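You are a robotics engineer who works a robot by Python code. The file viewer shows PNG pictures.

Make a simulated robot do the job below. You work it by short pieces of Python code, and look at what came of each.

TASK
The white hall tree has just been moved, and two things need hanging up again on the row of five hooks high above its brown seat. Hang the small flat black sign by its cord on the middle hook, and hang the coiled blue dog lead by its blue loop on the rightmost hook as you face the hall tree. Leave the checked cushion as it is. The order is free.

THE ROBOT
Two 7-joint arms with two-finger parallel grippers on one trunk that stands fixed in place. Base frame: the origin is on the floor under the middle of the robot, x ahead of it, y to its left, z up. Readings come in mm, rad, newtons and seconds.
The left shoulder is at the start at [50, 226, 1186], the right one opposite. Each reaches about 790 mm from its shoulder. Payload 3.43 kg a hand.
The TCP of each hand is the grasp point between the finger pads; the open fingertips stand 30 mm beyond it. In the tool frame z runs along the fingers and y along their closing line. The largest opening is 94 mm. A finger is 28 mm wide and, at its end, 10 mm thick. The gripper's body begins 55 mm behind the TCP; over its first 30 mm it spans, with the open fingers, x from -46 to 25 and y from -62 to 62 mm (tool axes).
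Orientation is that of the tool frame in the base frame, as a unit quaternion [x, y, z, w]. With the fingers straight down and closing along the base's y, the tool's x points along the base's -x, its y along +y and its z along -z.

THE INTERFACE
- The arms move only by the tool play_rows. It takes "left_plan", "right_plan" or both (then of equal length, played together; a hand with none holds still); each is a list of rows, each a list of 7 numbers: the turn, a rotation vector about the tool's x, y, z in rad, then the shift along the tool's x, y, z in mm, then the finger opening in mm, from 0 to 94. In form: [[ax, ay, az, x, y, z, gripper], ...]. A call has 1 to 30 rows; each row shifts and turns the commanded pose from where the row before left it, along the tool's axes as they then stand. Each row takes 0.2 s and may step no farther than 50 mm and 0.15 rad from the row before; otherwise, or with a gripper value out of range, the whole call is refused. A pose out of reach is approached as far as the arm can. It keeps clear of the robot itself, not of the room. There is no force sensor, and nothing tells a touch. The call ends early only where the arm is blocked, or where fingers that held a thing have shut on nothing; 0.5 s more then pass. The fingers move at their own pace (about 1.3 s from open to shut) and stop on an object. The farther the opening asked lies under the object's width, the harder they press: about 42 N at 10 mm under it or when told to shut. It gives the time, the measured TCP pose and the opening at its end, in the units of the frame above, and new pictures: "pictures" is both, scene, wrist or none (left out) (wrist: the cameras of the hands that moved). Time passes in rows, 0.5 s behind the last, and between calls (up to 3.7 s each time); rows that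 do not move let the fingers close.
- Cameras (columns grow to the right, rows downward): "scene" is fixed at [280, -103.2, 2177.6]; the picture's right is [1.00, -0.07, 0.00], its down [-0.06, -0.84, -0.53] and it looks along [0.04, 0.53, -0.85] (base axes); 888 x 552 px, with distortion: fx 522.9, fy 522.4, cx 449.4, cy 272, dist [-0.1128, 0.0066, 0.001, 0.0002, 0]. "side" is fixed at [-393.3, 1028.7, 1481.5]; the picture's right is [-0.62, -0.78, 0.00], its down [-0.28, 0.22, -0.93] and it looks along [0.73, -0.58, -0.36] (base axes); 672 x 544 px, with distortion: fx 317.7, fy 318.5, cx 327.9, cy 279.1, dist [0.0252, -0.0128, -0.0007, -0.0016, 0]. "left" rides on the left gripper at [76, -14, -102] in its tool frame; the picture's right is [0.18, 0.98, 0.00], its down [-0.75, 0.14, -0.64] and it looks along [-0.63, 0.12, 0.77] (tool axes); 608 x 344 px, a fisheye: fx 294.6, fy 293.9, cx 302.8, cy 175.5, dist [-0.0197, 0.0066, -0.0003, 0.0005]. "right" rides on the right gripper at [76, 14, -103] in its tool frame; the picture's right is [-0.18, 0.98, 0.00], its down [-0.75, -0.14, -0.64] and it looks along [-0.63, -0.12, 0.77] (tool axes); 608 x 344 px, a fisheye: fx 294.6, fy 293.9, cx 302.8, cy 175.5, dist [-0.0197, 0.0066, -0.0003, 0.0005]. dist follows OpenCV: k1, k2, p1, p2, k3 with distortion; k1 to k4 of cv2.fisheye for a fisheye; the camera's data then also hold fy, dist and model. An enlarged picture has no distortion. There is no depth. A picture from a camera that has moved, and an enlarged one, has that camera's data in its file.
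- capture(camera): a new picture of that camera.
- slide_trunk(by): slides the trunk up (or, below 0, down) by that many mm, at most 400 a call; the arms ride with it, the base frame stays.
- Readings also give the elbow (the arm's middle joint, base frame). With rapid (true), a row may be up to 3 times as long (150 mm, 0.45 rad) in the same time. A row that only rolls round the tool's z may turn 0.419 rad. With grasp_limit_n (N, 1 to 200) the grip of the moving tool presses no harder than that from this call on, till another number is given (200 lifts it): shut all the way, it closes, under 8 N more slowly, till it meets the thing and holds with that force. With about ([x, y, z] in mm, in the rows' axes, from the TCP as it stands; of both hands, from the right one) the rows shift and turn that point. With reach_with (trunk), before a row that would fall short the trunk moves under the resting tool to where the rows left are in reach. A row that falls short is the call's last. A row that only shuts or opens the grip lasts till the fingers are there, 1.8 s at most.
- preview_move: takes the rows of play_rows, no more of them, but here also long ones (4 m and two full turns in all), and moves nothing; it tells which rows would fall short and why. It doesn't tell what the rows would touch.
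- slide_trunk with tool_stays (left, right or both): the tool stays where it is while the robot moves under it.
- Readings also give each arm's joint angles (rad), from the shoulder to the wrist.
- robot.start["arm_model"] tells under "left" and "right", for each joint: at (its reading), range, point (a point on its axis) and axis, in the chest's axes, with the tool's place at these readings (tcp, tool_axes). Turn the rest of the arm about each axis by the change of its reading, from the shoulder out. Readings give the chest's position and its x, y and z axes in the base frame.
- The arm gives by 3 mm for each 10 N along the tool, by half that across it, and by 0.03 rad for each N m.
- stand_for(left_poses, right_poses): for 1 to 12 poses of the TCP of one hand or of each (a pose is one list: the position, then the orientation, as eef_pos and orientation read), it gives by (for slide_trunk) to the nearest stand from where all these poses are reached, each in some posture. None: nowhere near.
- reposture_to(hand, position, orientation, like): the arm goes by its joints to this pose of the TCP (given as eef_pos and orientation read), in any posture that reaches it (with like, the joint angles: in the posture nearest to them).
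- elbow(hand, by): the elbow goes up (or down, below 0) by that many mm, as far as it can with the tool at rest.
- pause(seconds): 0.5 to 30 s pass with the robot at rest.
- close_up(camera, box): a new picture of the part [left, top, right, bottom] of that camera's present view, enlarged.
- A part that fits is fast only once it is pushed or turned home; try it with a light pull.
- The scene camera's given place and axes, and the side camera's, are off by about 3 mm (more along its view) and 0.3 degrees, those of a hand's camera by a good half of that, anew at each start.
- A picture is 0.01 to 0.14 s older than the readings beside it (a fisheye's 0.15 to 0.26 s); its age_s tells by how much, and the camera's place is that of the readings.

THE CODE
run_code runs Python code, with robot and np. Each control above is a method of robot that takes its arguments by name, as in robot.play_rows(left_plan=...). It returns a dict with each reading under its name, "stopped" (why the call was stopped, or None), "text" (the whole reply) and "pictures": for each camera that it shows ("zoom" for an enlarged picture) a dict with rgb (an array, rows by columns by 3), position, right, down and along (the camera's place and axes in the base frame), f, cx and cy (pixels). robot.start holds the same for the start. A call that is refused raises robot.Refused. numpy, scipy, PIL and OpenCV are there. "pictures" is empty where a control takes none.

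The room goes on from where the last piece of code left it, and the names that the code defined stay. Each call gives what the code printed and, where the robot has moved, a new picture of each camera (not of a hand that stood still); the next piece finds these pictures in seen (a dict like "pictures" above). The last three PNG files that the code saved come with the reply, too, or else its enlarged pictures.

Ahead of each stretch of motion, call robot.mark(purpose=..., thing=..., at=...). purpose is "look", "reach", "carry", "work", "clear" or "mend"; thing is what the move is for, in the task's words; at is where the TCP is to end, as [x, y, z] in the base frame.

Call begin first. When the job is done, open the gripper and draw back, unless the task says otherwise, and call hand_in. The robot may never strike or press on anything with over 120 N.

Request:
begin()

```text
The code runs in /workdir/runs/start0.
t: 0.0
left_eef_pos: [483.7, 225.8, 1312.9]
left_orientation: [0.0, 1.0, 0.0, 0.0]
left_finger_gap: 93.9
left_joint angles: [2.346, 0.501, -1.868, 1.058, -1.021, 1.983, -2.571]
left_elbow: [251.8, 356.4, 1374.7]
right_eef_pos: [483.2, -225.2, 1291.9]
right_orientation: [-0.001, 1.0, 0.0, 0.0]
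right_finger_gap: 94.2
right_joint angles: [2.234, 0.559, -1.689, 1.143, -1.14, 2.011, -2.492]
right_elbow: [262.8, -369.8, 1349.0]
trunk travel left (down, up): [-214.0, 53.0]
chest position: [-0.6, -0.3, 1186.6]
chest axes: [[1.0, 0.0, 0.0], [0.0, 1.0, 0.0], [0.0, 0.0, 1.0]]
at 0 s; pictures: scene, right, left, side
```

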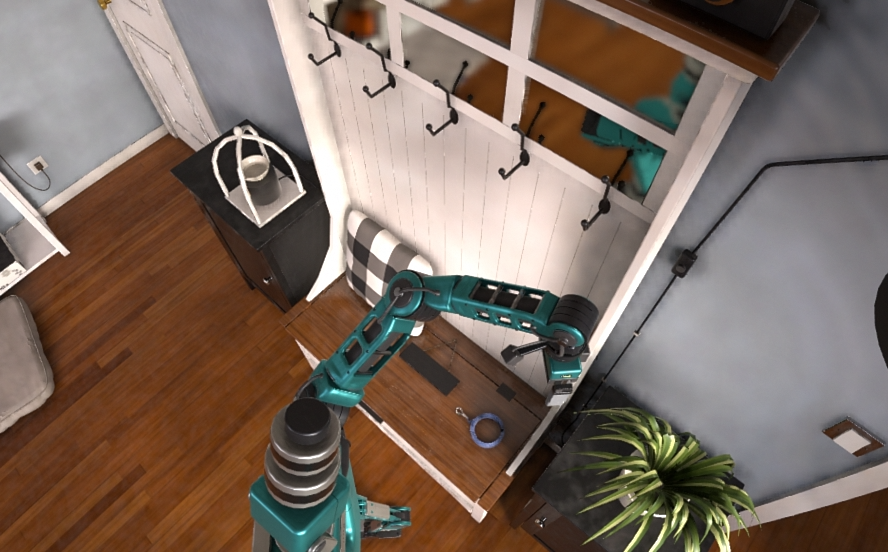

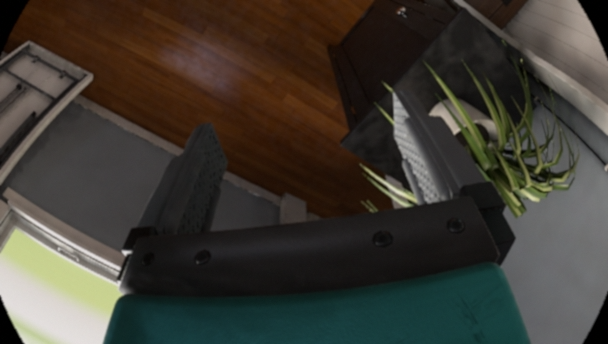

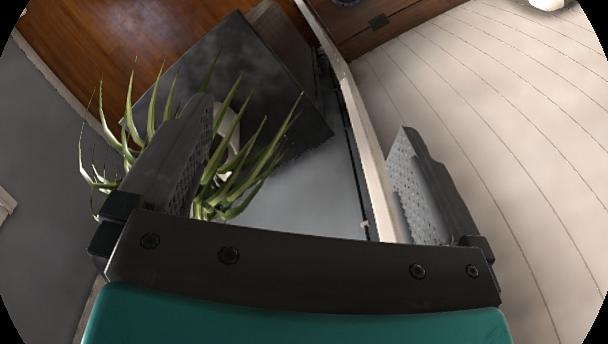

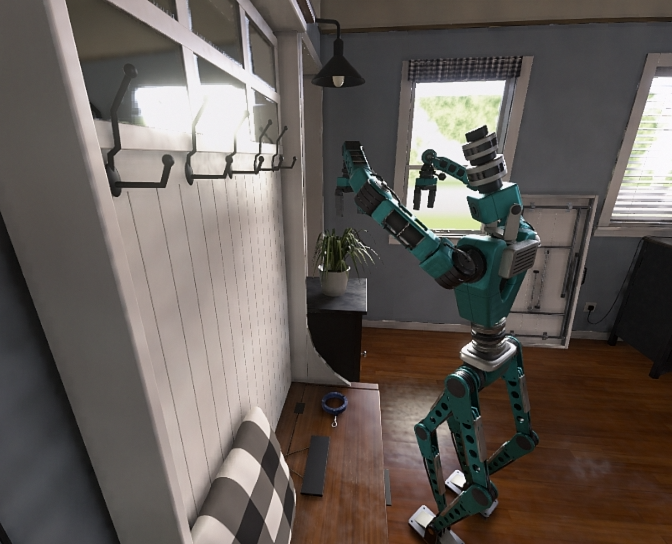

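```python
import pprint
print(robot.start.keys())
pprint.pprint(robot.start['arm_model'])
for k,v in robot.start['pictures'].items():
    print(k,{a:b for a,b in v.items() if a!='rgb'})
z1=robot.close_up(camera='scene',box=[380,310,540,470])
z2=robot.close_up(camera='side',box=[260,380,380,500])
print({a:b for a,b in z1['pictures']['zoom'].items() if a!='rgb'}, z1['pictures']['zoom']['rgb'].shape)
print(z1['text'])
```

```text
dict_keys(['stopped', 'text', 't', 'left_eef_pos', 'left_orientation', 'left_finger_gap', 'left_joint angles', 'left_elbow', 'right_eef_pos', 'right_orientation', 'right_finger_gap', 'right_joint angles', 'right_elbow', 'trunk travel left (down, up)', 'chest position', 'chest axes', 'pictures', 'arm_model'])
{'left': {'at': [2.34625,
                 0.50039,
                 -1.8668,
                 1.05697,
                 -1.02014,
                 1.98252,
                 -2.5707],
          'axis': [[0.0, -1.0, 0.0],
                   [-0.7, 0.0, 0.7141],
                   [-0.6265, -0.4798, -0.6142],
                   [0.5696, 0.256, -0.781],
                   [-0.7712, 0.4951, -0.4002],
                   [0.5403, 0.8415, -0.0001],
                   [0.0, 0.0001, 1.0]],
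          'point': [[50.0, 161.2, 0.0],
                    [50.0, 225.6, 0.0],
                    [107.1, 269.4, 56.0],
                    [251.0, 354.6, 188.8],
                    [329.2, 324.6, 236.1],
                    [483.4, 225.7, 316.1],
                    [483.4, 225.7, 261.1]],
          'range': [[-1.15192, 2.96706],
                    [-0.40143, 2.56563],
                    [-2.56563, 2.56563],
                    [0.03491, 2.51327],
                    [-2.86234, 2.86234],
                    [-2.00713, 2.00713],
                    [-3.00197, 3.00197]],
          'slides': [False, False, False, False, False, False, False],
          'tcp': [483.4, 225.6, 126.1],
          'tool_axes': [[-1.0, -0.0001, 0.0],
                        [-0.0001, 1.0, -0.0001],
                        [0.0, -0.0001, -1.0]]},
 'right': {'at': [2.23332,
                  0.55851,
                  -1.68913,
                  1.14302,
                  -1.139,
                  2.00992,
                  -2.49285],
           'axis': [[0.0, -1.0, 0.0],
                    [0.6151, 0.0, -0.7885],
                    [0.6687, -0.53, 0.5216],
                    [-0.5614, 0.1001, 0.8214],
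                    [0.721, 0.5464, 0.4262],
                    [-0.6039, 0.7971, -0.0003],
                    [0.0011, 0.0004, -1.0]],
           'point': [[50.0, -161.2, 0.0],
                     [50.0, -225.6, 0.0],
                     [110.9, -273.9, 47.5],
                     [262.9, -369.8, 163.1],
                     [338.8, -335.0, 210.7],
                     [483.0, -225.8, 295.9],
                     [483.0, -225.7, 240.9]],
           'range': [[-1.15192, 2.96706],
                     [-0.40143, 2.56563],
                     [-2.56563, 2.56563],
                     [0.03491, 2.51327],
                     [-2.86234, 2.86234],
                     [-2.00713, 2.00713],
                     [-3.00197, 3.00197]],
           'slides': [False, False, False, False, False, False, False],
           'tcp': [483.2, -225.7, 105.9],
           'tool_axes': [[-1.0, 0.0005, -0.0011],
                         [0.0005, 1.0, 0.0004],
                         [0.0011, 0.0004, -1.0]]}}
scene {'position': array([ 280. , -103.2, 2177.6]), 'right': array([ 0.9977, -0.0681,  0.    ]), 'down': array([-0.0577, -0.8444, -0.5327]), 'along': array([ 0.0363,  0.5314, -0.8463]), 'f': 522.9, 'cx': 449.4, 'cy': 272.0, 'fy': 522.4, 'dist': array([-0.1128,  0.0066,  0.001 ,  0.0002,  0.    ]), 'model': 'radial', 'age_s': 0.066}
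right {'position': array([ 407.4, -209.8, 1394.7]), 'right': array([ 1.853e-01,  9.827e-01, -3.000e-04]), 'down': array([ 0.7537, -0.142 ,  0.6417]), 'along': array([ 0.6305, -0.1191, -0.767 ]), 'f': 294.6, 'cx': 302.8, 'cy': 175.5, 'fy': 293.9, 'dist': array([-0.0197,  0.0066, -0.0003,  0.0005]), 'model': 'fisheye', 'age_s': 0.214}
left {'position': array([ 406.7,  211.7, 1414.2]), 'right': array([-1.849e-01,  9.828e-01, -5.000e-04]), 'down': array([0.7533, 0.1421, 0.6421]), 'along': array([ 0.6311,  0.1184, -0.7666]), 'f': 294.6, 'cx': 302.8, 'cy': 175.5, 'fy': 293.9, 'dist': array([-0.0197,  0.0066, -0.0003,  0.0005]), 'model': 'fisheye', 'age_s': 0.216}
side {'position': array([-393.3, 1028.7, 1481.5]), 'right': array([-0.625 , -0.7807,  0.    ]), 'down': array([-0.2773,  0.222 , -0.9348]), 'along': array([ 0.7297, -0.5842, -0.3553]), 'f': 317.7, 'cx': 327.9, 'cy': 279.1, 'fy': 318.5, 'dist': array([ 0.0252, -0.0128, -0.0007, -0.0016,  0.    ]), 'model': 'radial', 'age_s': 0.066}
{'position': array([ 280. , -103.2, 2177.6]), 'right': array([ 0.9977, -0.0681,  0.    ]), 'down': array([-0.0577, -0.8444, -0.5327]), 'along': array([ 0.0363,  0.5314, -0.8463]), 'f': 1753.1, 'cx': 407.6, 'cy': -127.8, 'age_s': 0.066} (549, 888, 3)
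3.35 times; it has an f, cx and cy of its own
at 0 s; pictures: 002_zoom.png, 003_zoom.png
```

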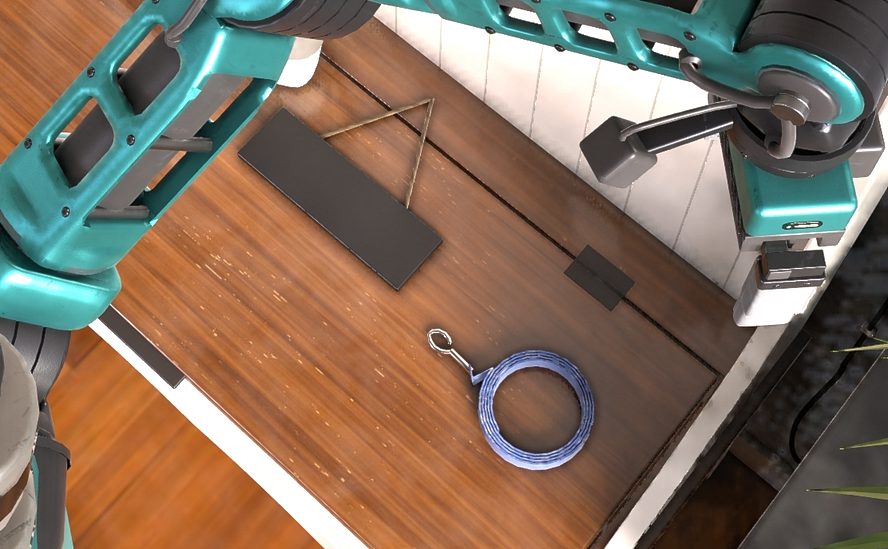

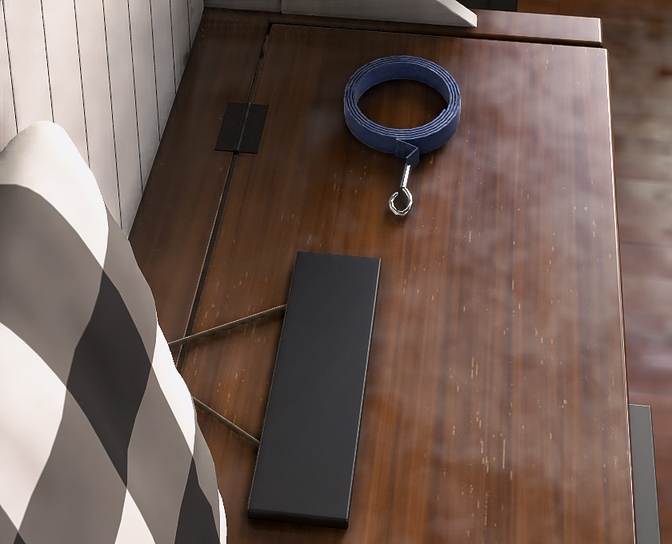

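```python
import cv2, numpy as np
from PIL import Image, ImageDraw
from scipy.spatial.transform import Rotation as Rot
np.set_printoptions(precision=3,suppress=True,linewidth=150)
def ray(p,u,v):
    f=p['f']; fy=p.get('fy',f)
    K=np.array([[f,0,p['cx']],[0,fy,p['cy']],[0,0,1.]])
    pt=np.array([[[u,v]]],float)
    if 'dist' in p and p.get('model')=='fisheye':
        x,y=cv2.fisheye.undistortPoints(pt,K,np.array(p['dist'],float))[0,0]
    elif 'dist' in p:
        x,y=cv2.undistortPointsIter(pt,K,np.array(p['dist'],float),None,None,(3,100,1e-9))[0,0]
    else:
        x,y=(u-p['cx'])/f,(v-p['cy'])/fy
    d=np.array(p['right'])*x+np.array(p['down'])*y+np.array(p['along'])
    return np.array(p['position'],float),d/np.linalg.norm(d)
def proj(p,P):
    P=np.atleast_2d(np.array(P,float))-np.array(p['position'])
    c=np.stack([P@np.array(p['right']),P@np.array(p['down']),P@np.array(p['along'])],1)
    f=p['f']; fy=p.get('fy',f)
    K=np.array([[f,0,p['cx']],[0,fy,p['cy']],[0,0,1.]])
    if 'dist' in p and p.get('model')=='fisheye':
        return cv2.fisheye.projectPoints(c[:,None,:],np.zeros(3),np.zeros(3),K,np.array(p['dist'],float))[0][:,0]
    return cv2.projectPoints(c,np.zeros(3),np.zeros(3),K,np.array(p.get('dist',np.zeros(5)),float))[0][:,0]
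def tri(*rs):
    A=np.zeros((3,3));b=np.zeros(3)
    for o,d in rs:
        M=np.eye(3)-np.outer(d,d);A+=M;b+=M@o
    P=np.linalg.solve(A,b)
    return P,[float(np.linalg.norm(np.cross(P-o,d))) for o,d in rs]
def onz(r,z):
    o,d=r; return o+d*(z-o[2])/d[2]
def zoom(cam,box):
    return robot.close_up(camera=cam,box=box)['pictures']['zoom']
def save(p,name): Image.fromarray(p['rgb']).save(name)
A1=z1['pictures']['zoom'];B1=z2['pictures']['zoom']
for n,a,b in [('sign far wall',(442,240),(298,252)),('far front',(398,290),(381,259)),('near wall',(283,107),(248,511)),('near front',(238,153),(348,520)),('ring c',(536,407),(403,97)),('clip',(440,341),(400,202)),('hinge',(612,310),(268,105)),('hinge2',(565,272),(257,154))]:
    print(n,tri(ray(A1,*a),ray(B1,*b)))
A2=zoom('scene',[390,325,480,405]);A3=zoom('scene',[445,395,515,455]);B3=zoom('side',[305,380,365,440])
save(A2,'a2.png');save(A3,'a3.png');save(B3,'b3.png')
```

```text
sign far wall (array([354.791, 508.849, 512.908]), [1.651300643036234, 1.6513006430361066])
far front (array([307.45 , 460.634, 512.975]), [2.267171161500655, 2.267171161500781])
near wall (array([201.418, 662.935, 512.544]), [2.3356266581067886, 2.3356266581067007])
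near front (array([153.826, 614.354, 513.549]), [2.713379318170646, 2.713379318170773])
ring c (array([428.76 , 336.081, 523.876]), [2.1225292327074845, 2.122529232707543])
clip (array([344.898, 408.783, 510.505]), [1.7546009833069653, 1.754600983307185])
hinge (array([514.064, 428.495, 506.802]), [2.254290296293701, 2.2542902962939237])
hinge2 (array([472.712, 469.988, 504.519]), [2.807513229669202, 2.8075132296693854])
at 0 s; pictures: a2.png, a3.png, b3.png
```

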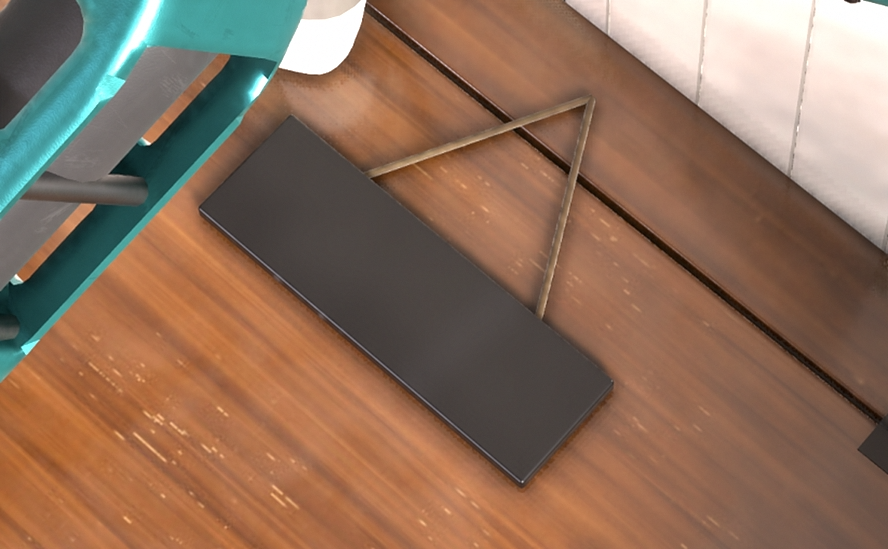

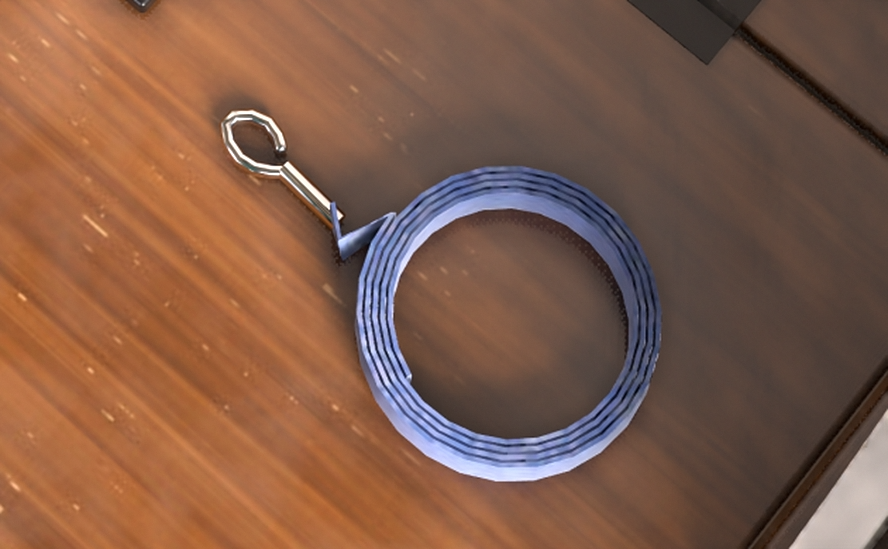

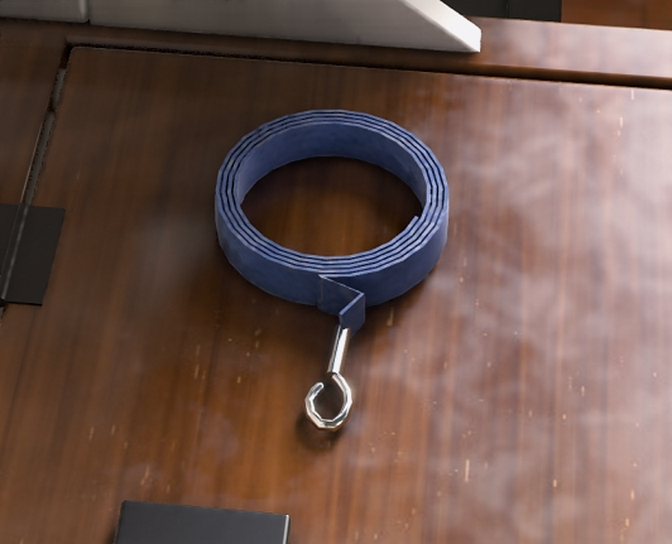

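```python
H1=zoom('scene',[405,55,495,145]);H2=zoom('scene',[560,145,650,240]);H3=zoom('side',[215,100,305,190])
save(H1,'h1.png');save(H2,'h2.png');save(H3,'h3.png')
```

```text
at 0 s; pictures: h1.png, h2.png, h3.png
```

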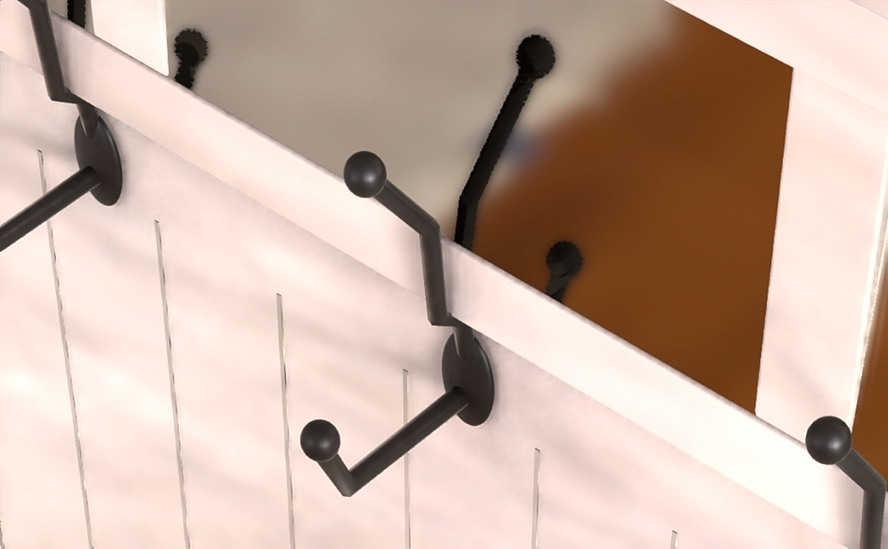

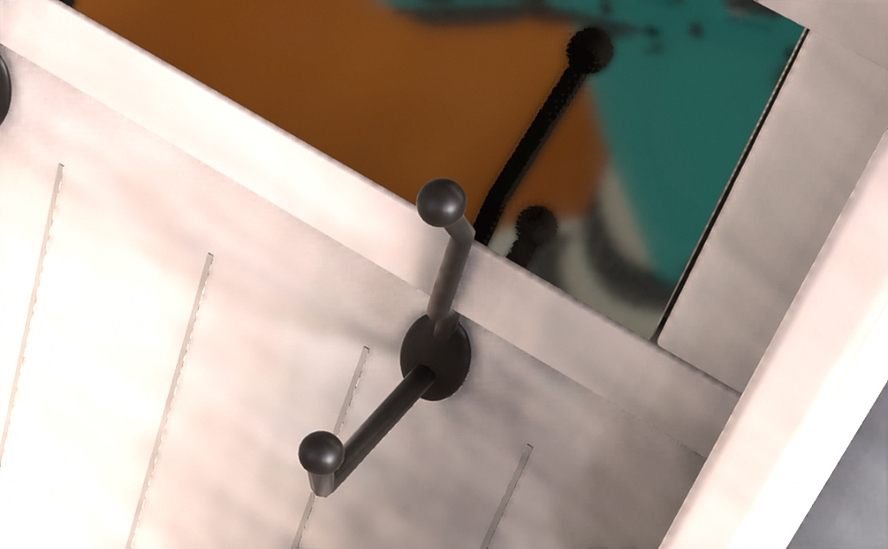

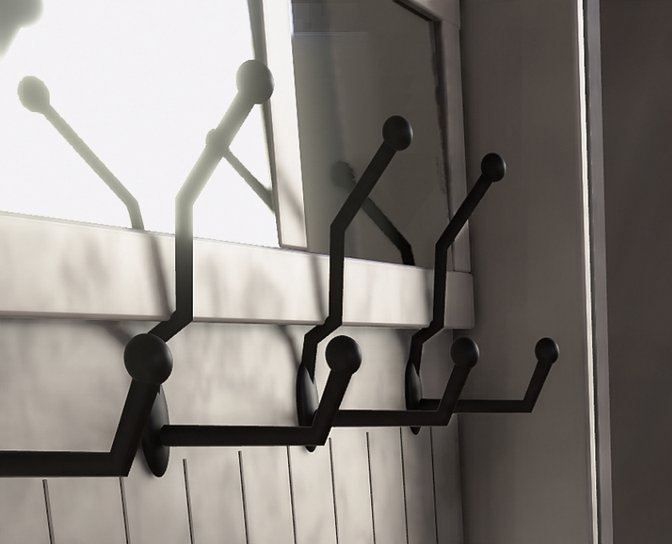

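```python
pts={}
for n,pa,a,b in [('m_ball',H1,(320,440),(343,354)),('m_knee',H1,(348,488),(319,436)),('m_root',H1,(463,396),(163,435)),('m_top',H1,(365,173),(254,81)),('m_bend',H1,(430,231),(184,201)),
 ('r_ball',H2,(321,452),(547,351)),('r_knee',H2,(323,489),(529,406)),('r_root',H2,(426,374),(418,405)),('r_top',H2,(441,202),(493,167))]:
    P,e=tri(ray(pa,*a),ray(H3,*b));pts[n]=P;print(n,P,e)
print(pts['r_ball']-pts['m_ball'],pts['r_top']-pts['m_top'])
S=robot.start['pictures']['scene'];D=robot.start['pictures']['side']
E1=zoom('side',[80,40,240,210]);E2=zoom('scene',[280,0,420,110]);E3=zoom('side',[240,0,400,420])
save(E1,'e1.png');save(E2,'e2.png');save(E3,'e3.png')
```

```text
m_ball [ 293.013  669.575 1478.757] [0.5000874481828986, 0.5000874481826886]
m_knee [ 301.853  677.244 1450.19 ] [0.5565029572041178, 0.5565029572041312]
m_root [ 343.947  719.937 1450.137] [0.31610100570700295, 0.3161010057075583]
m_top [ 310.765  687.302 1568.311] [0.22551725873401704, 0.22551725873387782]
m_bend [ 332.05   707.807 1529.825] [0.1366797426763696, 0.13667974267609803]
r_ball [ 544.563  416.862 1479.119] [1.0137842647736435, 1.0137842647733184]
r_knee [ 553.058  423.903 1451.001] [0.7424787551875504, 0.742478755187602]
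r_root [ 595.634  467.485 1450.916] [0.04992220668048515, 0.049922206680492534]
r_top [ 562.154  434.429 1568.606] [0.5056582451052223, 0.505658245105541]
[ 251.549 -252.713    0.362] [ 251.389 -252.873    0.295]
at 0 s; pictures: e1.png, e2.png, e3.png
```

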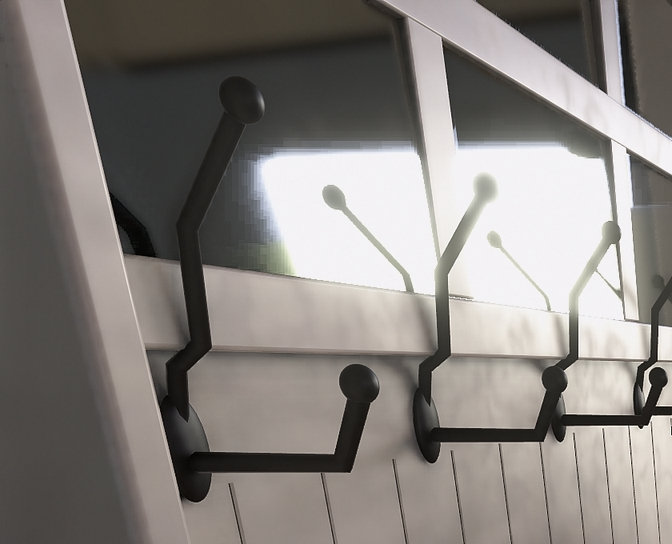

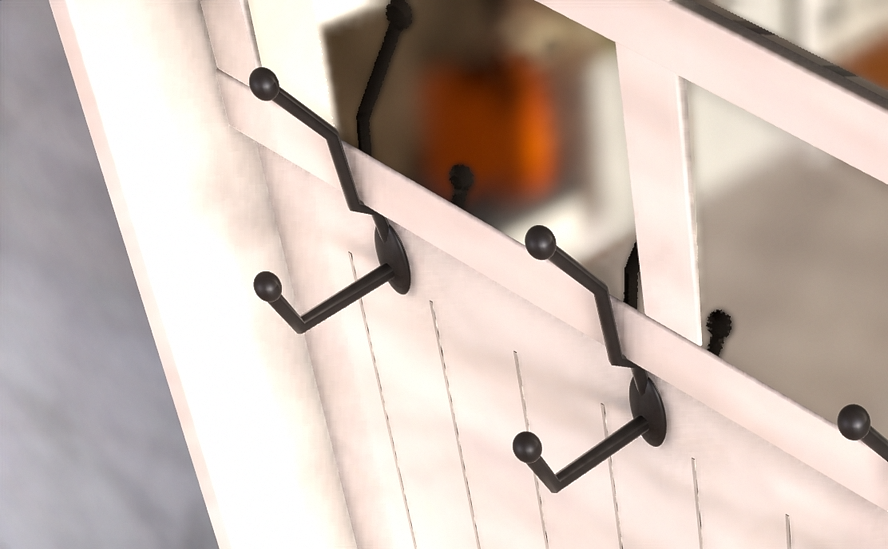

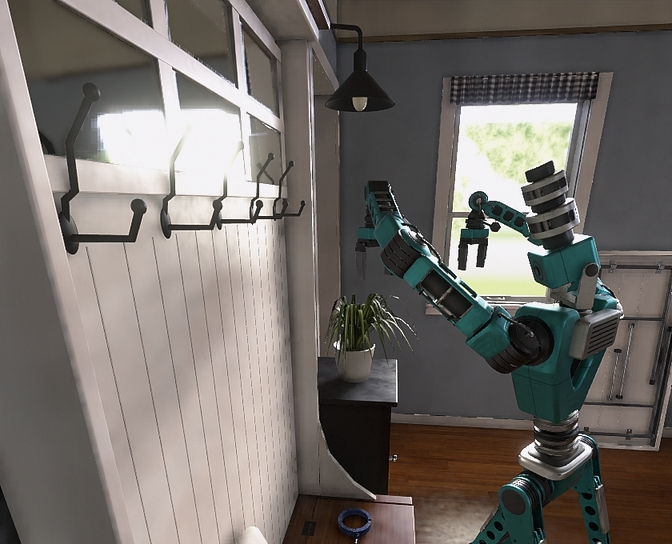

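```python
lb,_=tri(ray(E2,267,286),ray(E1,359,383));print(lb,_)
U=pts['r_ball']-lb;U[2]=0;U/=np.linalg.norm(U);W=np.array([-U[1],U[0],0]);Z=np.array([0,0,1.])
F=np.stack([U,W,Z],1)
toH=lambda P:np.array(P)@F
toB=lambda p:F@np.array(p,float)
print(U,W)
for n,P in pts.items():print(n,toH(P))
for n,a,b in [('sign far wall',(442,240),(298,252)),('far front',(398,290),(381,259)),('near wall',(283,107),(248,511)),('near front',(238,153),(348,520)),('ring c',(536,407),(403,97)),('clip',(440,341),(400,202)),('hinge',(612,310),(268,105)),('hinge2',(565,272),(257,154))]:
    print(n,toH(tri(ray(A1,*a),ray(B1,*b))[0]))
for n,a in [('apex',(591,100)),('cordL',(371,175)),('cordR',(541,317))]:
    print(n,toH(onz(ray(A2,*a),508)))
for n,a in [('c1',(291,115)),('c2',(613,380)),('c3',(523,483)),('c4',(200,209))]:
    print(n,toH(onz(ray(A2,*a),513)))
print('wall base',toH(onz(ray(A2,566,0),504)),toH(onz(ray(A2,886,254),504)))
print('cushion corner',toH(onz(ray(A2,330,72),510)),toH(onz(ray(A2,360,20),530)))
print('seat front',toH(onz(ray(A1,186,381),504)),toH(onz(ray(A1,366,548),504)))
print('side panel foot',toH(onz(ray(B3,480,52),504)),toH(onz(ray(B3,88,24),504)))
print('shoulderL',toH([50,226,1186]),'shoulderR',toH([50,-226,1186]),'TCP L',toH(robot.start['left_eef_pos']))
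# ring
def fitc(P):
    P=np.array(P);A=np.c_[2*P[:,:2],np.ones(len(P))];s=np.linalg.lstsq(A,(P[:,:2]**2).sum(1),rcond=None)[0]
    return s[:2],np.sqrt(s[2]+s[0]**2+s[1]**2)
for z in (520,524,528):
    print(z,'outer',fitc([toH(onz(ray(A3,*a),z)) for a in [(510,166),(661,315),(510,467),(360,315),(405,208),(617,210),(615,423)]]),
     fitc([toH(onz(ray(B3,*a),z)) for a in [(333,110),(449,190),(333,276),(217,190),(250,133),(415,133)]]))
    print(z,'inner',fitc([toH(onz(ray(A3,*a),z)) for a in [(510,194),(635,315),(510,438),(394,315)]]),
     fitc([toH(onz(ray(B3,*a),z)) for a in [(333,124),(427,190),(333,256),(238,190)]]))
print('inner end',toH(tri(ray(A3,410,377),ray(B3,415,216))[0]))
print('fold',toH(tri(ray(A3,340,242),ray(B3,363,293))[0]), 'fold2',toH(tri(ray(A3,393,213),ray(B3,319,276))[0]),'end',toH(tri(ray(A3,333,203),ray(B3,340,315))[0]))
B4=zoom('side',[275,445,345,505]);save(B4,'b4.png')
A4=zoom('scene',[470,170,720,500]);save(A4,'a4.png')
```

```text
[  40.776  923.456 1477.843] [0.10079131702670621, 0.10079131702716704]
[ 0.705 -0.709  0.   ] [0.709 0.705 0.   ]
m_ball [-268.159  679.91  1478.757]
m_knee [-267.364  691.586 1450.19 ]
m_root [-267.954  751.538 1450.137]
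m_top [-268.212  704.997 1568.311]
m_bend [-267.742  734.549 1529.825]
r_ball [  88.409  680.078 1479.119]
r_knee [  89.407  691.067 1451.001]
r_root [  88.526  751.987 1450.916]
r_top [  88.357  704.939 1568.606]
sign far wall [-110.631  610.38   512.908]
far front [-109.826  542.814  512.975]
near wall [-328.039  610.281  512.544]
near front [-327.15   542.278  513.549]
ring c [ 64.031 541.005 523.876]
clip [-46.654 532.805 510.505]
hinge [ 58.654 666.655 506.802]
hinge2 [  0.074 666.592 504.519]
apex [-218.973  721.964  508.   ]
cordL [-275.864  616.623  508.   ]
cordR [-160.591  616.375  508.   ]
c1 [-327.543  612.501  513.   ]
c2 [-111.215  613.693  513.   ]
c3 [-110.055  545.594  513.   ]
c4 [-326.516  544.673  513.   ]
wall base [-267.5    758.123  504.   ] [-53.095 757.247 504.   ]
cushion corner [-330.123  644.269  510.   ] [-331.386  669.715  530.   ]
seat front [-204.712  347.178  504.   ] [ 25.666 347.775 504.   ]
side panel foot [192.333 476.725 504.   ] [191.188 675.967 504.   ]
shoulderL [-124.993  194.815 1186.   ] shoulderR [ 195.506 -123.908 1186.   ] TCP L [ 180.968  502.197 1312.9  ]
520 outer (array([ 63.906, 545.646]), np.float64(53.09672716403472)) (array([ 69.511, 539.34 ]), np.float64(54.040269454976105))
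520 inner (array([ 65.236, 545.98 ]), np.float64(42.969916674041606)) (array([ 70.393, 539.859]), np.float64(43.39724669185252))
524 outer (array([ 64.405, 544.633]), np.float64(52.96859799616569)) (array([ 65.033, 538.954]), np.float64(53.815452941381785))
524 inner (array([ 65.731, 544.966]), np.float64(42.8662247901753)) (array([ 65.912, 539.47 ]), np.float64(43.216706924024955))
528 outer (array([ 64.904, 543.619]), np.float64(52.84046882830202)) (array([ 60.556, 538.568]), np.float64(53.5906364277883))
528 inner (array([ 66.227, 543.952]), np.float64(42.762532906308394)) (array([ 61.431, 539.082]), np.float64(43.03616715619597))
inner end [ 51.771 501.88  525.003]
fold [  2.555 521.774 524.703] fold2 [ 10.199 542.095 524.984] end [ -8.794 531.152 522.259]
at 0 s; pictures: b4.png, a4.png
```

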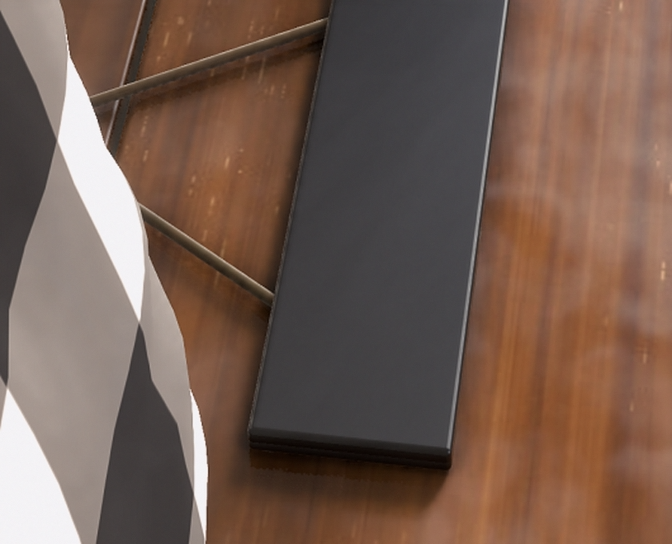

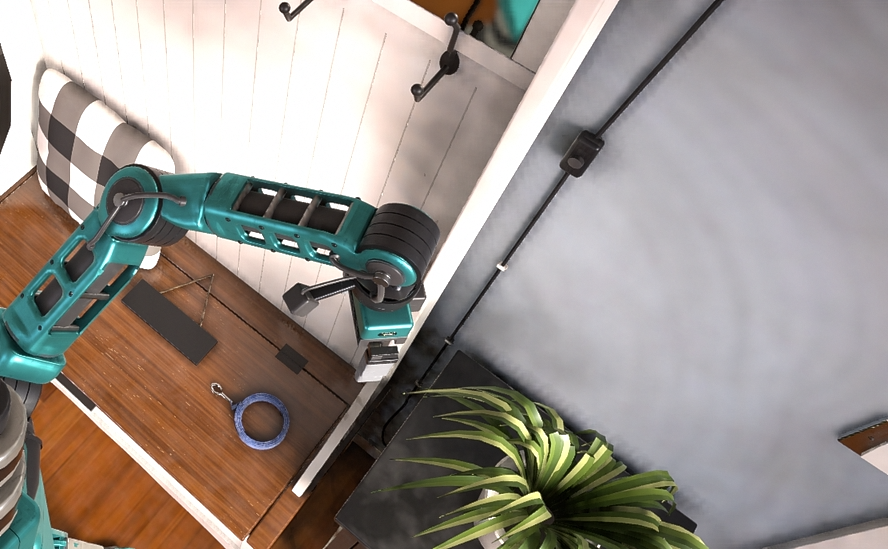

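```python
AM=robot.start['arm_model']['left']
q0=np.array(AM['at']);AX=np.array(AM['axis']);AX/=np.linalg.norm(AX,axis=1)[:,None];PT=np.array(AM['point']);RG=np.array(AM['range'])
T0=np.array(AM['tcp']);R0=np.array(AM['tool_axes']).T
def fk(q,cz=1186.6):
    R=np.eye(3);t=np.zeros(3);ax=[];pt=[]
    for i in range(7):
        a=R@AX[i];p=R@PT[i]+t;ax.append(a);pt.append(p)
        Ri=Rot.from_rotvec(a*(q[i]-q0[i])).as_matrix()
        R=Ri@R;t=Ri@(t-p)+p
    c=np.array([0,0,cz])
    return R@T0+t+c,R@R0,np.array(ax),np.array(pt)+c
def ik(P,R,q,cz,n=60,k=0.03):
    q=q.copy();mid=RG.mean(1);half=(RG[:,1]-RG[:,0])/2
    for it in range(n):
        p,r,ax,pt=fk(q,cz)
        e=np.r_[(P-p)/300,Rot.from_matrix(R@r.T).as_rotvec()]
        J=np.r_[np.cross(ax,p-pt).T/300,ax.T]
        Ji=J.T@np.linalg.inv(J@J.T+1e-4*np.eye(6))
        g=-((q-mid)/half)**5
        dq=Ji@e+(np.eye(7)-Ji@J)@g*(k if it<n-5 else 0)
        q=np.clip(q+dq*min(1,0.3/max(1e-9,np.abs(dq).max())),RG[:,0],RG[:,1])
    p,r,ax,pt=fk(q,cz)
    return q,np.linalg.norm(P-p),np.linalg.norm(Rot.from_matrix(R@r.T).as_rotvec())
def Rdown(ang):
    a=np.radians(ang);y=np.array([np.cos(a),np.sin(a),0]);z=np.array([0,0,-1.]);return F@np.stack([np.cross(y,z),y,z],1)
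def Rwall(ang):
    a=np.radians(ang);y=np.array([np.cos(a),0,np.sin(a)]);z=np.array([0,1.,0]);return F@np.stack([np.cross(y,z),y,z],1)
def sim(q,wps,cz0,verbose=True):
    p,r,_,_=fk(q,cz0)
    for (P,R,cz) in wps:
        P=toB(P);rv=Rot.from_matrix(R@r.T).as_rotvec();worst=0;mm=9
        for s in np.linspace(0,1,21)[1:]:
            q,e1,e2=ik(p+(P-p)*s,Rot.from_rotvec(rv*s).as_matrix()@r,q,cz0+(cz-cz0)*s,n=20)
            worst=max(worst,e1);mm=min(mm,np.min(np.minimum(q-RG[:,0],RG[:,1]-q)))
        p,r,cz0=P,R,cz
        if verbose:print(toH(P),q,'err %.1f margin %.2f'%(worst,mm),'elbow',toH(fk(q,cz)[3][3]))
    return q
cz=1050
for g in (135,90):
  for sg in (90,270):
    print('ring grasp',g,'sign',sg)
    sim(q0,[((31,576,700),Rdown(g),cz),((31,576,537),Rdown(g),cz),((31,560,700),Rdown(g),cz),((50,600,1440),Rwall(g+85),cz),((50,700,1380),Rwall(g+85),cz),((50,600,1380),Rwall(g+85),cz),
        ((-219,577,700),Rdown(sg),cz),((-219,577,535),Rdown(sg),cz),((-219,540,700),Rdown(sg),cz),((-268,600,1380),Rwall(sg),cz),((-268,700,1320),Rwall(sg),cz)],1186.6)
o,d=ray(D,425,432)
for y in (100,140,180):print('knee',o+d*(y-o[1])/d[1],toH(o+d*(y-o[1])/d[1]))
print(robot.preview_move(left_plan=[[0,0,0,50,150,500,50]]))
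```

```text
ring grasp 135 sign 90
[ 31. 576. 700.] [ 1.325  1.153 -1.772  1.616 -1.699  1.152 -2.643] err 0.0 margin 0.07 elbow [-220.037  481.131 1011.772]
[ 31. 576. 537.] [ 0.917  0.871 -1.661  1.149 -1.754  0.866 -2.778] err 0.0 margin 0.22 elbow [-163.066  467.277  920.281]
[ 31. 560. 700.] [ 1.16   1.175 -1.569  1.683 -1.779  1.216 -2.6  ] err 0.0 margin 0.24 elbow [-230.498  474.837  995.908]
[  50.  600. 1440.] [ 2.506  0.758 -1.541  1.425 -2.537  1.694 -1.586] err 0.0 margin 0.19 elbow [-164.665  429.846 1238.994]
[  50.  700. 1380.] [ 2.451  0.867 -1.76   1.367 -2.541  1.409 -1.462] err 0.0 margin 0.32 elbow [-182.764  446.522 1210.682]
[  50.  600. 1380.] [ 2.551  0.878 -1.716  1.67  -2.486  1.709 -1.398] err 0.0 margin 0.30 elbow [-197.68   434.8   1222.147]
[-219.  577.  700.] [ 1.382  1.762 -1.958  1.697 -1.611  0.998 -3.002] err 0.1 margin 0.00 elbow [-367.059  378.798 1049.974]
[-219.  577.  535.] [ 0.335  1.317 -1.269  1.235 -1.517  0.627 -3.002] err 0.1 margin 0.00 elbow [-303.89   424.58   962.477]
[-219.  540.  700.] [ 0.53   1.827 -1.332  1.848 -1.541  0.761 -3.002] err 0.1 margin 0.00 elbow [-354.434  387.305 1102.469]
[-268.  600. 1380.] [ 0.861  2.566 -0.417  1.722 -1.598  0.683 -3.002] err 16.8 margin 0.00 elbow [-372.299  189.858 1227.107]
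[-268.  700. 1320.] [ 0.434  2.566 -0.774  1.662 -2.252  0.128 -3.002] err 187.8 margin 0.00 elbow [-314.414  255.055 1280.299]
ring grasp 135 sign 270
[ 31. 576. 700.] [ 1.325  1.153 -1.772  1.616 -1.699  1.152 -2.643] err 0.0 margin 0.07 elbow [-220.037  481.131 1011.772]
[ 31. 576. 537.] [ 0.917  0.871 -1.661  1.149 -1.754  0.866 -2.778] err 0.0 margin 0.22 elbow [-163.066  467.277  920.281]
[ 31. 560. 700.] [ 1.16   1.175 -1.569  1.683 -1.779  1.216 -2.6  ] err 0.0 margin 0.24 elbow [-230.498  474.837  995.908]
[  50.  600. 1440.] [ 2.506  0.758 -1.541  1.425 -2.537  1.694 -1.586] err 0.0 margin 0.19 elbow [-164.665  429.846 1238.994]
[  50.  700. 1380.] [ 2.451  0.867 -1.76   1.367 -2.541  1.409 -1.462] err 0.0 margin 0.32 elbow [-182.764  446.522 1210.682]
[  50.  600. 1380.] [ 2.551  0.878 -1.716  1.67  -2.486  1.709 -1.398] err 0.0 margin 0.30 elbow [-197.68   434.8   1222.147]
[-219.  577.  700.] [ 1.327  1.758 -1.915  1.698 -1.601  0.987 -0.847] err 2.6 margin 0.00 elbow [-366.087  380.052 1052.605]
[-219.  577.  535.] [ 0.526  1.325 -1.523  1.235 -1.442  0.577 -0.955] err 0.0 margin 0.67 elbow [-296.691  432.64   969.906]
[-219.  540.  700.] [ 0.424  1.835 -1.252  1.849 -1.519  0.731 -0.748] err 0.0 margin 0.66 elbow [-349.833  391.085 1108.088]
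[-268.  600. 1380.] [ 1.048  2.139 -0.113  1.726 -1.941  1.151 -0.987] err 0.0 margin 0.06 elbow [-398.8    283.745 1148.008]
[-268.  700. 1320.] [ 1.028  2.025 -0.361  1.63  -2.115  0.9   -0.918] err 0.0 margin 0.44 elbow [-390.233  319.142 1131.602]
ring grasp 90 sign 90
[ 31. 576. 700.] [ 1.511  1.126 -2.021  1.616 -1.625  1.068 -3.002] err 0.0 margin 0.00 elbow [-210.724  486.048 1032.458]
[ 31. 576. 537.] [ 1.093  0.841 -1.982  1.149 -1.58   0.744 -3.002] err 0.0 margin 0.00 elbow [-143.892  479.073  943.433]
[ 31. 560. 700.] [ 1.617  1.116 -2.168  1.683 -1.616  1.016 -3.002] err 0.0 margin 0.00 elbow [-208.421  487.21  1045.555]
[  50.  600. 1440.] [ 2.588  0.756 -1.668  1.425 -2.463  1.657 -2.322] err 0.0 margin 0.00 elbow [-173.965  419.898 1248.676]
[  50.  700. 1380.] [ 2.496  0.86  -1.831  1.367 -2.508  1.392 -2.222] err 0.0 margin 0.35 elbow [-185.752  441.799 1216.796]
[  50.  600. 1380.] [ 2.593  0.873 -1.774  1.669 -2.458  1.691 -2.161] err 0.0 margin 0.32 elbow [-201.196  430.034 1227.134]
[-219.  577.  700.] [ 0.977  1.745 -1.629  1.697 -1.545  0.921 -3.002] err 0.1 margin 0.00 elbow [-359.06   388.085 1067.453]
[-219.  577.  535.] [ 0.31   1.315 -1.235  1.235 -1.527  0.634 -3.002] err 0.1 margin 0.00 elbow [-304.851  423.402  961.369]
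[-219.  540.  700.] [ 0.528  1.827 -1.33   1.848 -1.541  0.76  -3.002] err 0.1 margin 0.00 elbow [-354.351  387.376 1102.572]
[-268.  600. 1380.] [ 0.861  2.566 -0.417  1.722 -1.598  0.683 -3.002] err 16.8 margin 0.00 elbow [-372.299  189.858 1227.107]
[-268.  700. 1320.] [ 0.434  2.566 -0.774  1.662 -2.252  0.128 -3.002] err 187.8 margin 0.00 elbow [-314.414  255.055 1280.299]
ring grasp 90 sign 270
[ 31. 576. 700.] [ 1.511  1.126 -2.021  1.616 -1.625  1.068 -3.002] err 0.0 margin 0.00 elbow [-210.724  486.048 1032.458]
[ 31. 576. 537.] [ 1.093  0.841 -1.982  1.149 -1.58   0.744 -3.002] err 0.0 margin 0.00 elbow [-143.892  479.073  943.433]
[ 31. 560. 700.] [ 1.617  1.116 -2.168  1.683 -1.616  1.016 -3.002] err 0.0 margin 0.00 elbow [-208.421  487.21  1045.555]
[  50.  600. 1440.] [ 2.588  0.756 -1.668  1.425 -2.463  1.657 -2.322] err 0.0 margin 0.00 elbow [-173.965  419.898 1248.676]
[  50.  700. 1380.] [ 2.496  0.86  -1.831  1.367 -2.508  1.392 -2.222] err 0.0 margin 0.35 elbow [-185.752  441.799 1216.796]
[  50.  600. 1380.] [ 2.593  0.873 -1.774  1.669 -2.458  1.691 -2.161] err 0.0 margin 0.32 elbow [-201.196  430.034 1227.134]
[-219.  577.  700.] [ 1.437  1.767 -2.002  1.698 -1.62   1.01  -0.848] err 9.0 margin 0.00 elbow [-368.205  377.26  1047.181]
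[-219.  577.  535.] [ 0.54   1.326 -1.541  1.235 -1.437  0.574 -0.956] err 0.0 margin 0.59 elbow [-296.161  433.185  970.394]
[-219.  540.  700.] [ 0.433  1.834 -1.258  1.849 -1.52   0.734 -0.748] err 0.0 margin 0.66 elbow [-350.211  390.78  1107.652]
[-268.  600. 1380.] [ 1.048  2.139 -0.113  1.726 -1.941  1.152 -0.987] err 0.0 margin 0.06 elbow [-398.792  283.811 1147.968]
[-268.  700. 1320.] [ 1.028  2.025 -0.361  1.63  -2.115  0.9   -0.918] err 0.0 margin 0.44 elbow [-390.233  319.145 1131.599]
knee [134.451 100.    441.145] [ 23.9   165.849 441.145]
knee [111.72  140.    485.954] [-20.491 177.937 485.954]
knee [ 88.99  180.    530.764] [-64.882 190.025 530.764]
{'stopped': None, 'text': 'every row is in reach', 'every row is in reach': '', 'pictures': {}}
at 0 s; pictures: scene, side
```

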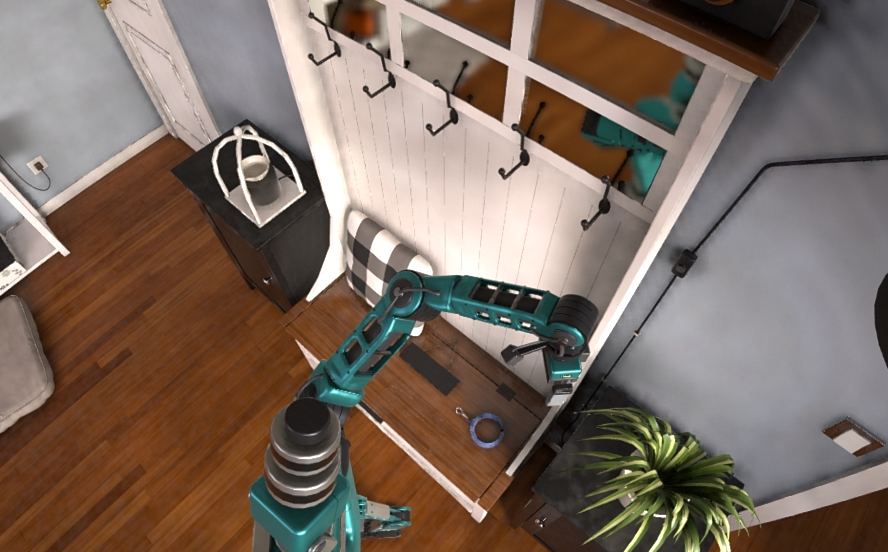

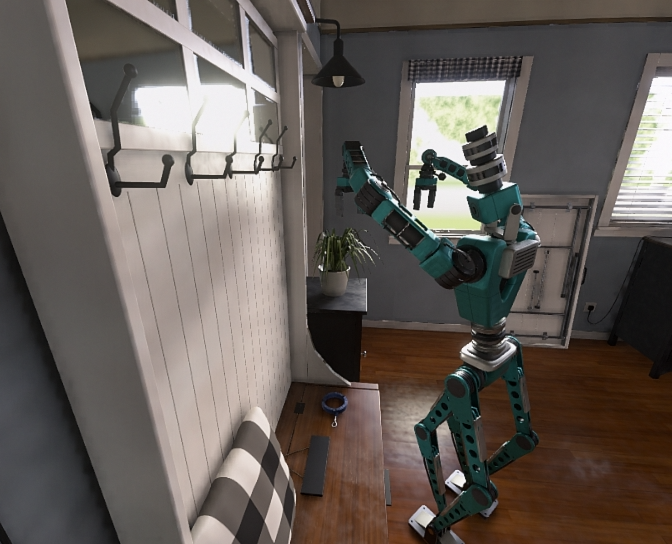

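```python
from scipy.interpolate import PchipInterpolator
from scipy.spatial.transform import Slerp
print('plant',tri(ray(S,650,470),ray(D,338,240)))
last=robot.start
def pose(r=None):
    r=r or last
    return np.array(r['left_eef_pos'],float),Rot.from_quat(r['left_orientation']).as_matrix()
def plan(wps,g0,vmax=42,wmax=0.125,ramp=3,start=None):
    """wps: (hall position, base rotation, opening); a smooth path through them"""
    p,r=start or pose()
    Ps=[p]+[toB(w[0]) for w in wps];Rs=[r]+[w[1] for w in wps];Gs=[g0]+[w[2] for w in wps]
    d=[max(np.linalg.norm(Ps[i+1]-Ps[i])/vmax,Rot.from_matrix(Rs[i].T@Rs[i+1]).magnitude()/wmax,1e-3) for i in range(len(wps))]
    k=np.r_[0,np.cumsum(d)]
    fp=PchipInterpolator(k,np.array([toH(P) for P in Ps]));fr=Slerp(k,Rot.from_matrix(np.array(Rs)))
    s=np.linspace(0,k[-1],1500);PP=fp(s);RR=fr(s)
    c=np.r_[0,np.cumsum(np.maximum(np.linalg.norm(np.diff(PP,axis=0),axis=1)/vmax,(RR[:-1].inv()*RR[1:]).magnitude()/wmax))]
    n=1
    while True:
        v=np.array([min(1,(i+1)/(ramp+0.5),(n-i)/(ramp+0.5)) for i in range(n)])
        if v.sum()>=c[-1]:break
        n+=1
    ss=np.clip(np.interp(np.cumsum(v)/v.sum()*c[-1],c,s),0,k[-1])
    rows=[]
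    for t in ss:
        P=toB(fp(t));R=fr(t).as_matrix()
        rows.append([float(x) for x in (*Rot.from_matrix(r.T@R).as_rotvec(),*(r.T@(P-p)),np.interp(t,k,Gs))]);p,r=P,R
    return rows
def show(r):
    p,R=pose(r)
    print('t',r['t'],'stopped',r['stopped'],'TCP hall',toH(p),'gap',r['left_finger_gap'],'\nq',r['left_joint angles'],'elbow',toH(r['left_elbow']),'chest',r['chest position']);print(F.T@R)
def play(rows,**kw):
    global last
    last=robot.play_rows(left_plan=rows,**kw);show(last);return last
ringc=np.array([65,542.]);ga=np.radians(135);gp=ringc+47*np.array([np.cos(ga),np.sin(ga)])
robot.mark(purpose='reach',thing='coiled blue dog lead',at=toB([*gp,537]).tolist())
last=robot.slide_trunk(by=-110);show(last)
rows=plan([((gp[0]+8,gp[1]-6,760),Rdown(135),50),((*gp,610),Rdown(135),46)],94)
pv=robot.preview_move(left_plan=rows)['text'];print(len(rows),pv)
if 'every row' in pv: play(rows)
```

```text
plant (array([ 699.984,   78.997, 1120.906]), [11.930793377937844, 11.930793377937736])
t 1.9 stopped None TCP hall [ 180.898  501.985 1203.6  ] gap 93.9 
q [2.344, 0.501, -1.862, 1.058, -1.023, 1.984, -2.569] elbow [ -75.082  427.805 1264.   ] chest [-0.3, -0.1, 1077.4]
[[-0.705 -0.709  0.   ]
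 [-0.709  0.705  0.   ]
 [ 0.     0.    -1.   ]]
18 every row is in reach
t 5.8 stopped None TCP hall [ 29.935 576.519 609.3  ] gap 46.7 
q [1.283, 0.916, -2.122, 1.318, -1.553, 0.777, -2.7] elbow [-156.71   488.672 1009.4  ] chest [0.9, -0.9, 1075.4]
[[-0.708 -0.706 -0.001]
 [-0.706  0.708 -0.007]
 [ 0.006 -0.004 -1.   ]]
at 6 s; pictures: scene, right, left, side
```

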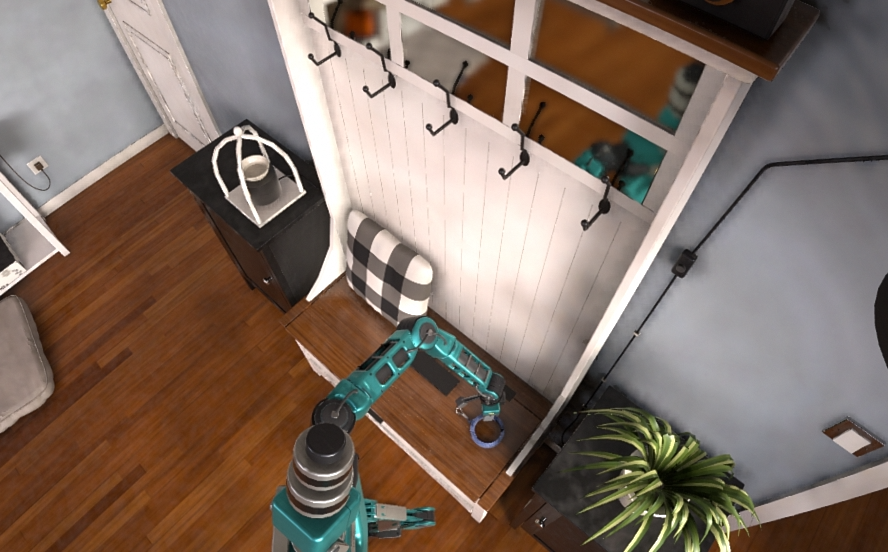

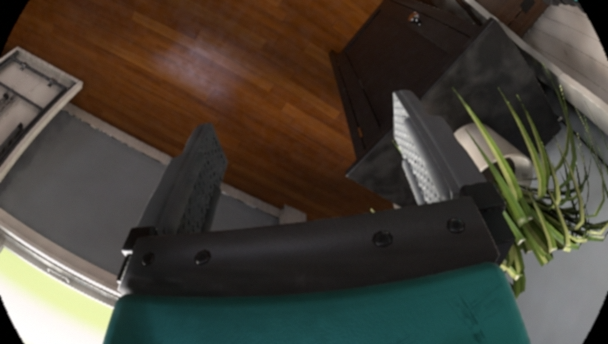

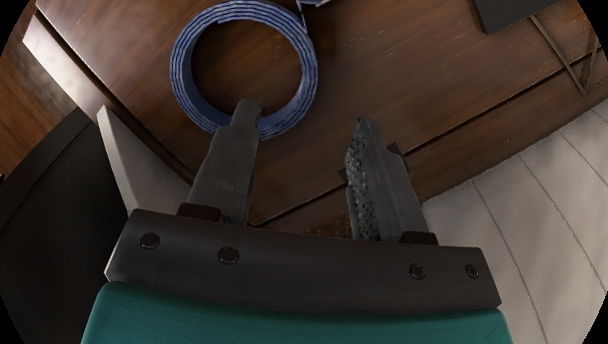

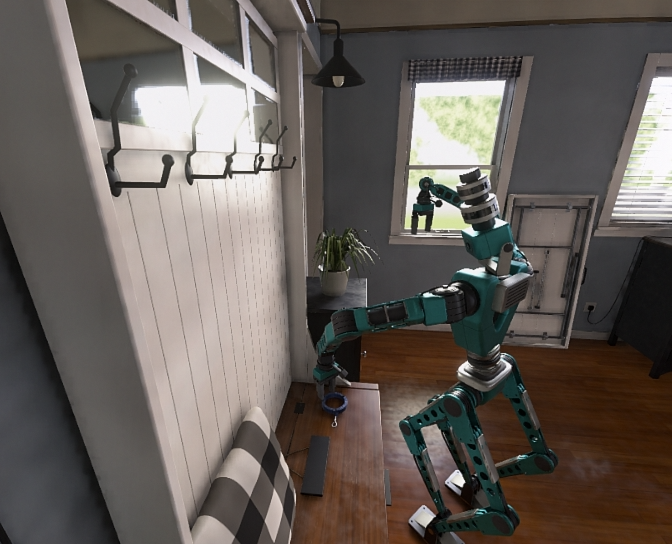

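```python
L1=seen['left'];pose1=pose()
def overlay(p,curves,name,sc=2):
    im=Image.fromarray(p['rgb']).resize((p['rgb'].shape[1]*sc,p['rgb'].shape[0]*sc),Image.LANCZOS);d=ImageDraw.Draw(im)
    for P,col in curves:
        for u,v in proj(p,P):
            u=(u+.5)*sc-.5;v=(v+.5)*sc-.5
            if abs(u)<5000 and abs(v)<5000:d.ellipse([u-1.2,v-1.2,u+1.2,v+1.2],fill=col)
    im.save(name)
th=np.linspace(0,2*np.pi,60)
circ=lambda c,r,z:np.array([toB([c[0]+r*np.cos(t),c[1]+r*np.sin(t),z]) for t in th])
def tips(gap,po=None):
    p,R=po or pose()
    return np.array([p+R@np.array([x,s*(gap/2+y),30]) for s in(-1,1) for x in(-14,0,14) for y in (0,10)])
LZ1=zoom('left',[150,0,400,160])
overlay(LZ1,[(circ(ringc,53.3,524.5),'red'),(circ(ringc,43,524.5),'yellow'),(circ(ringc,43,504.5),'lime'),(tips(46.7),'cyan')],'o1.png',1)
B5=zoom('side',[305,365,365,430])
overlay(B5,[(circ(ringc,53.3,524.5),'red'),(tips(46.7),'cyan')],'o2.png',1)
LZ2=zoom('left',[440,0,608,120]);save(LZ2,'o3.png')
```

```text
at 6 s; pictures: o1.png, o2.png, o3.png
```

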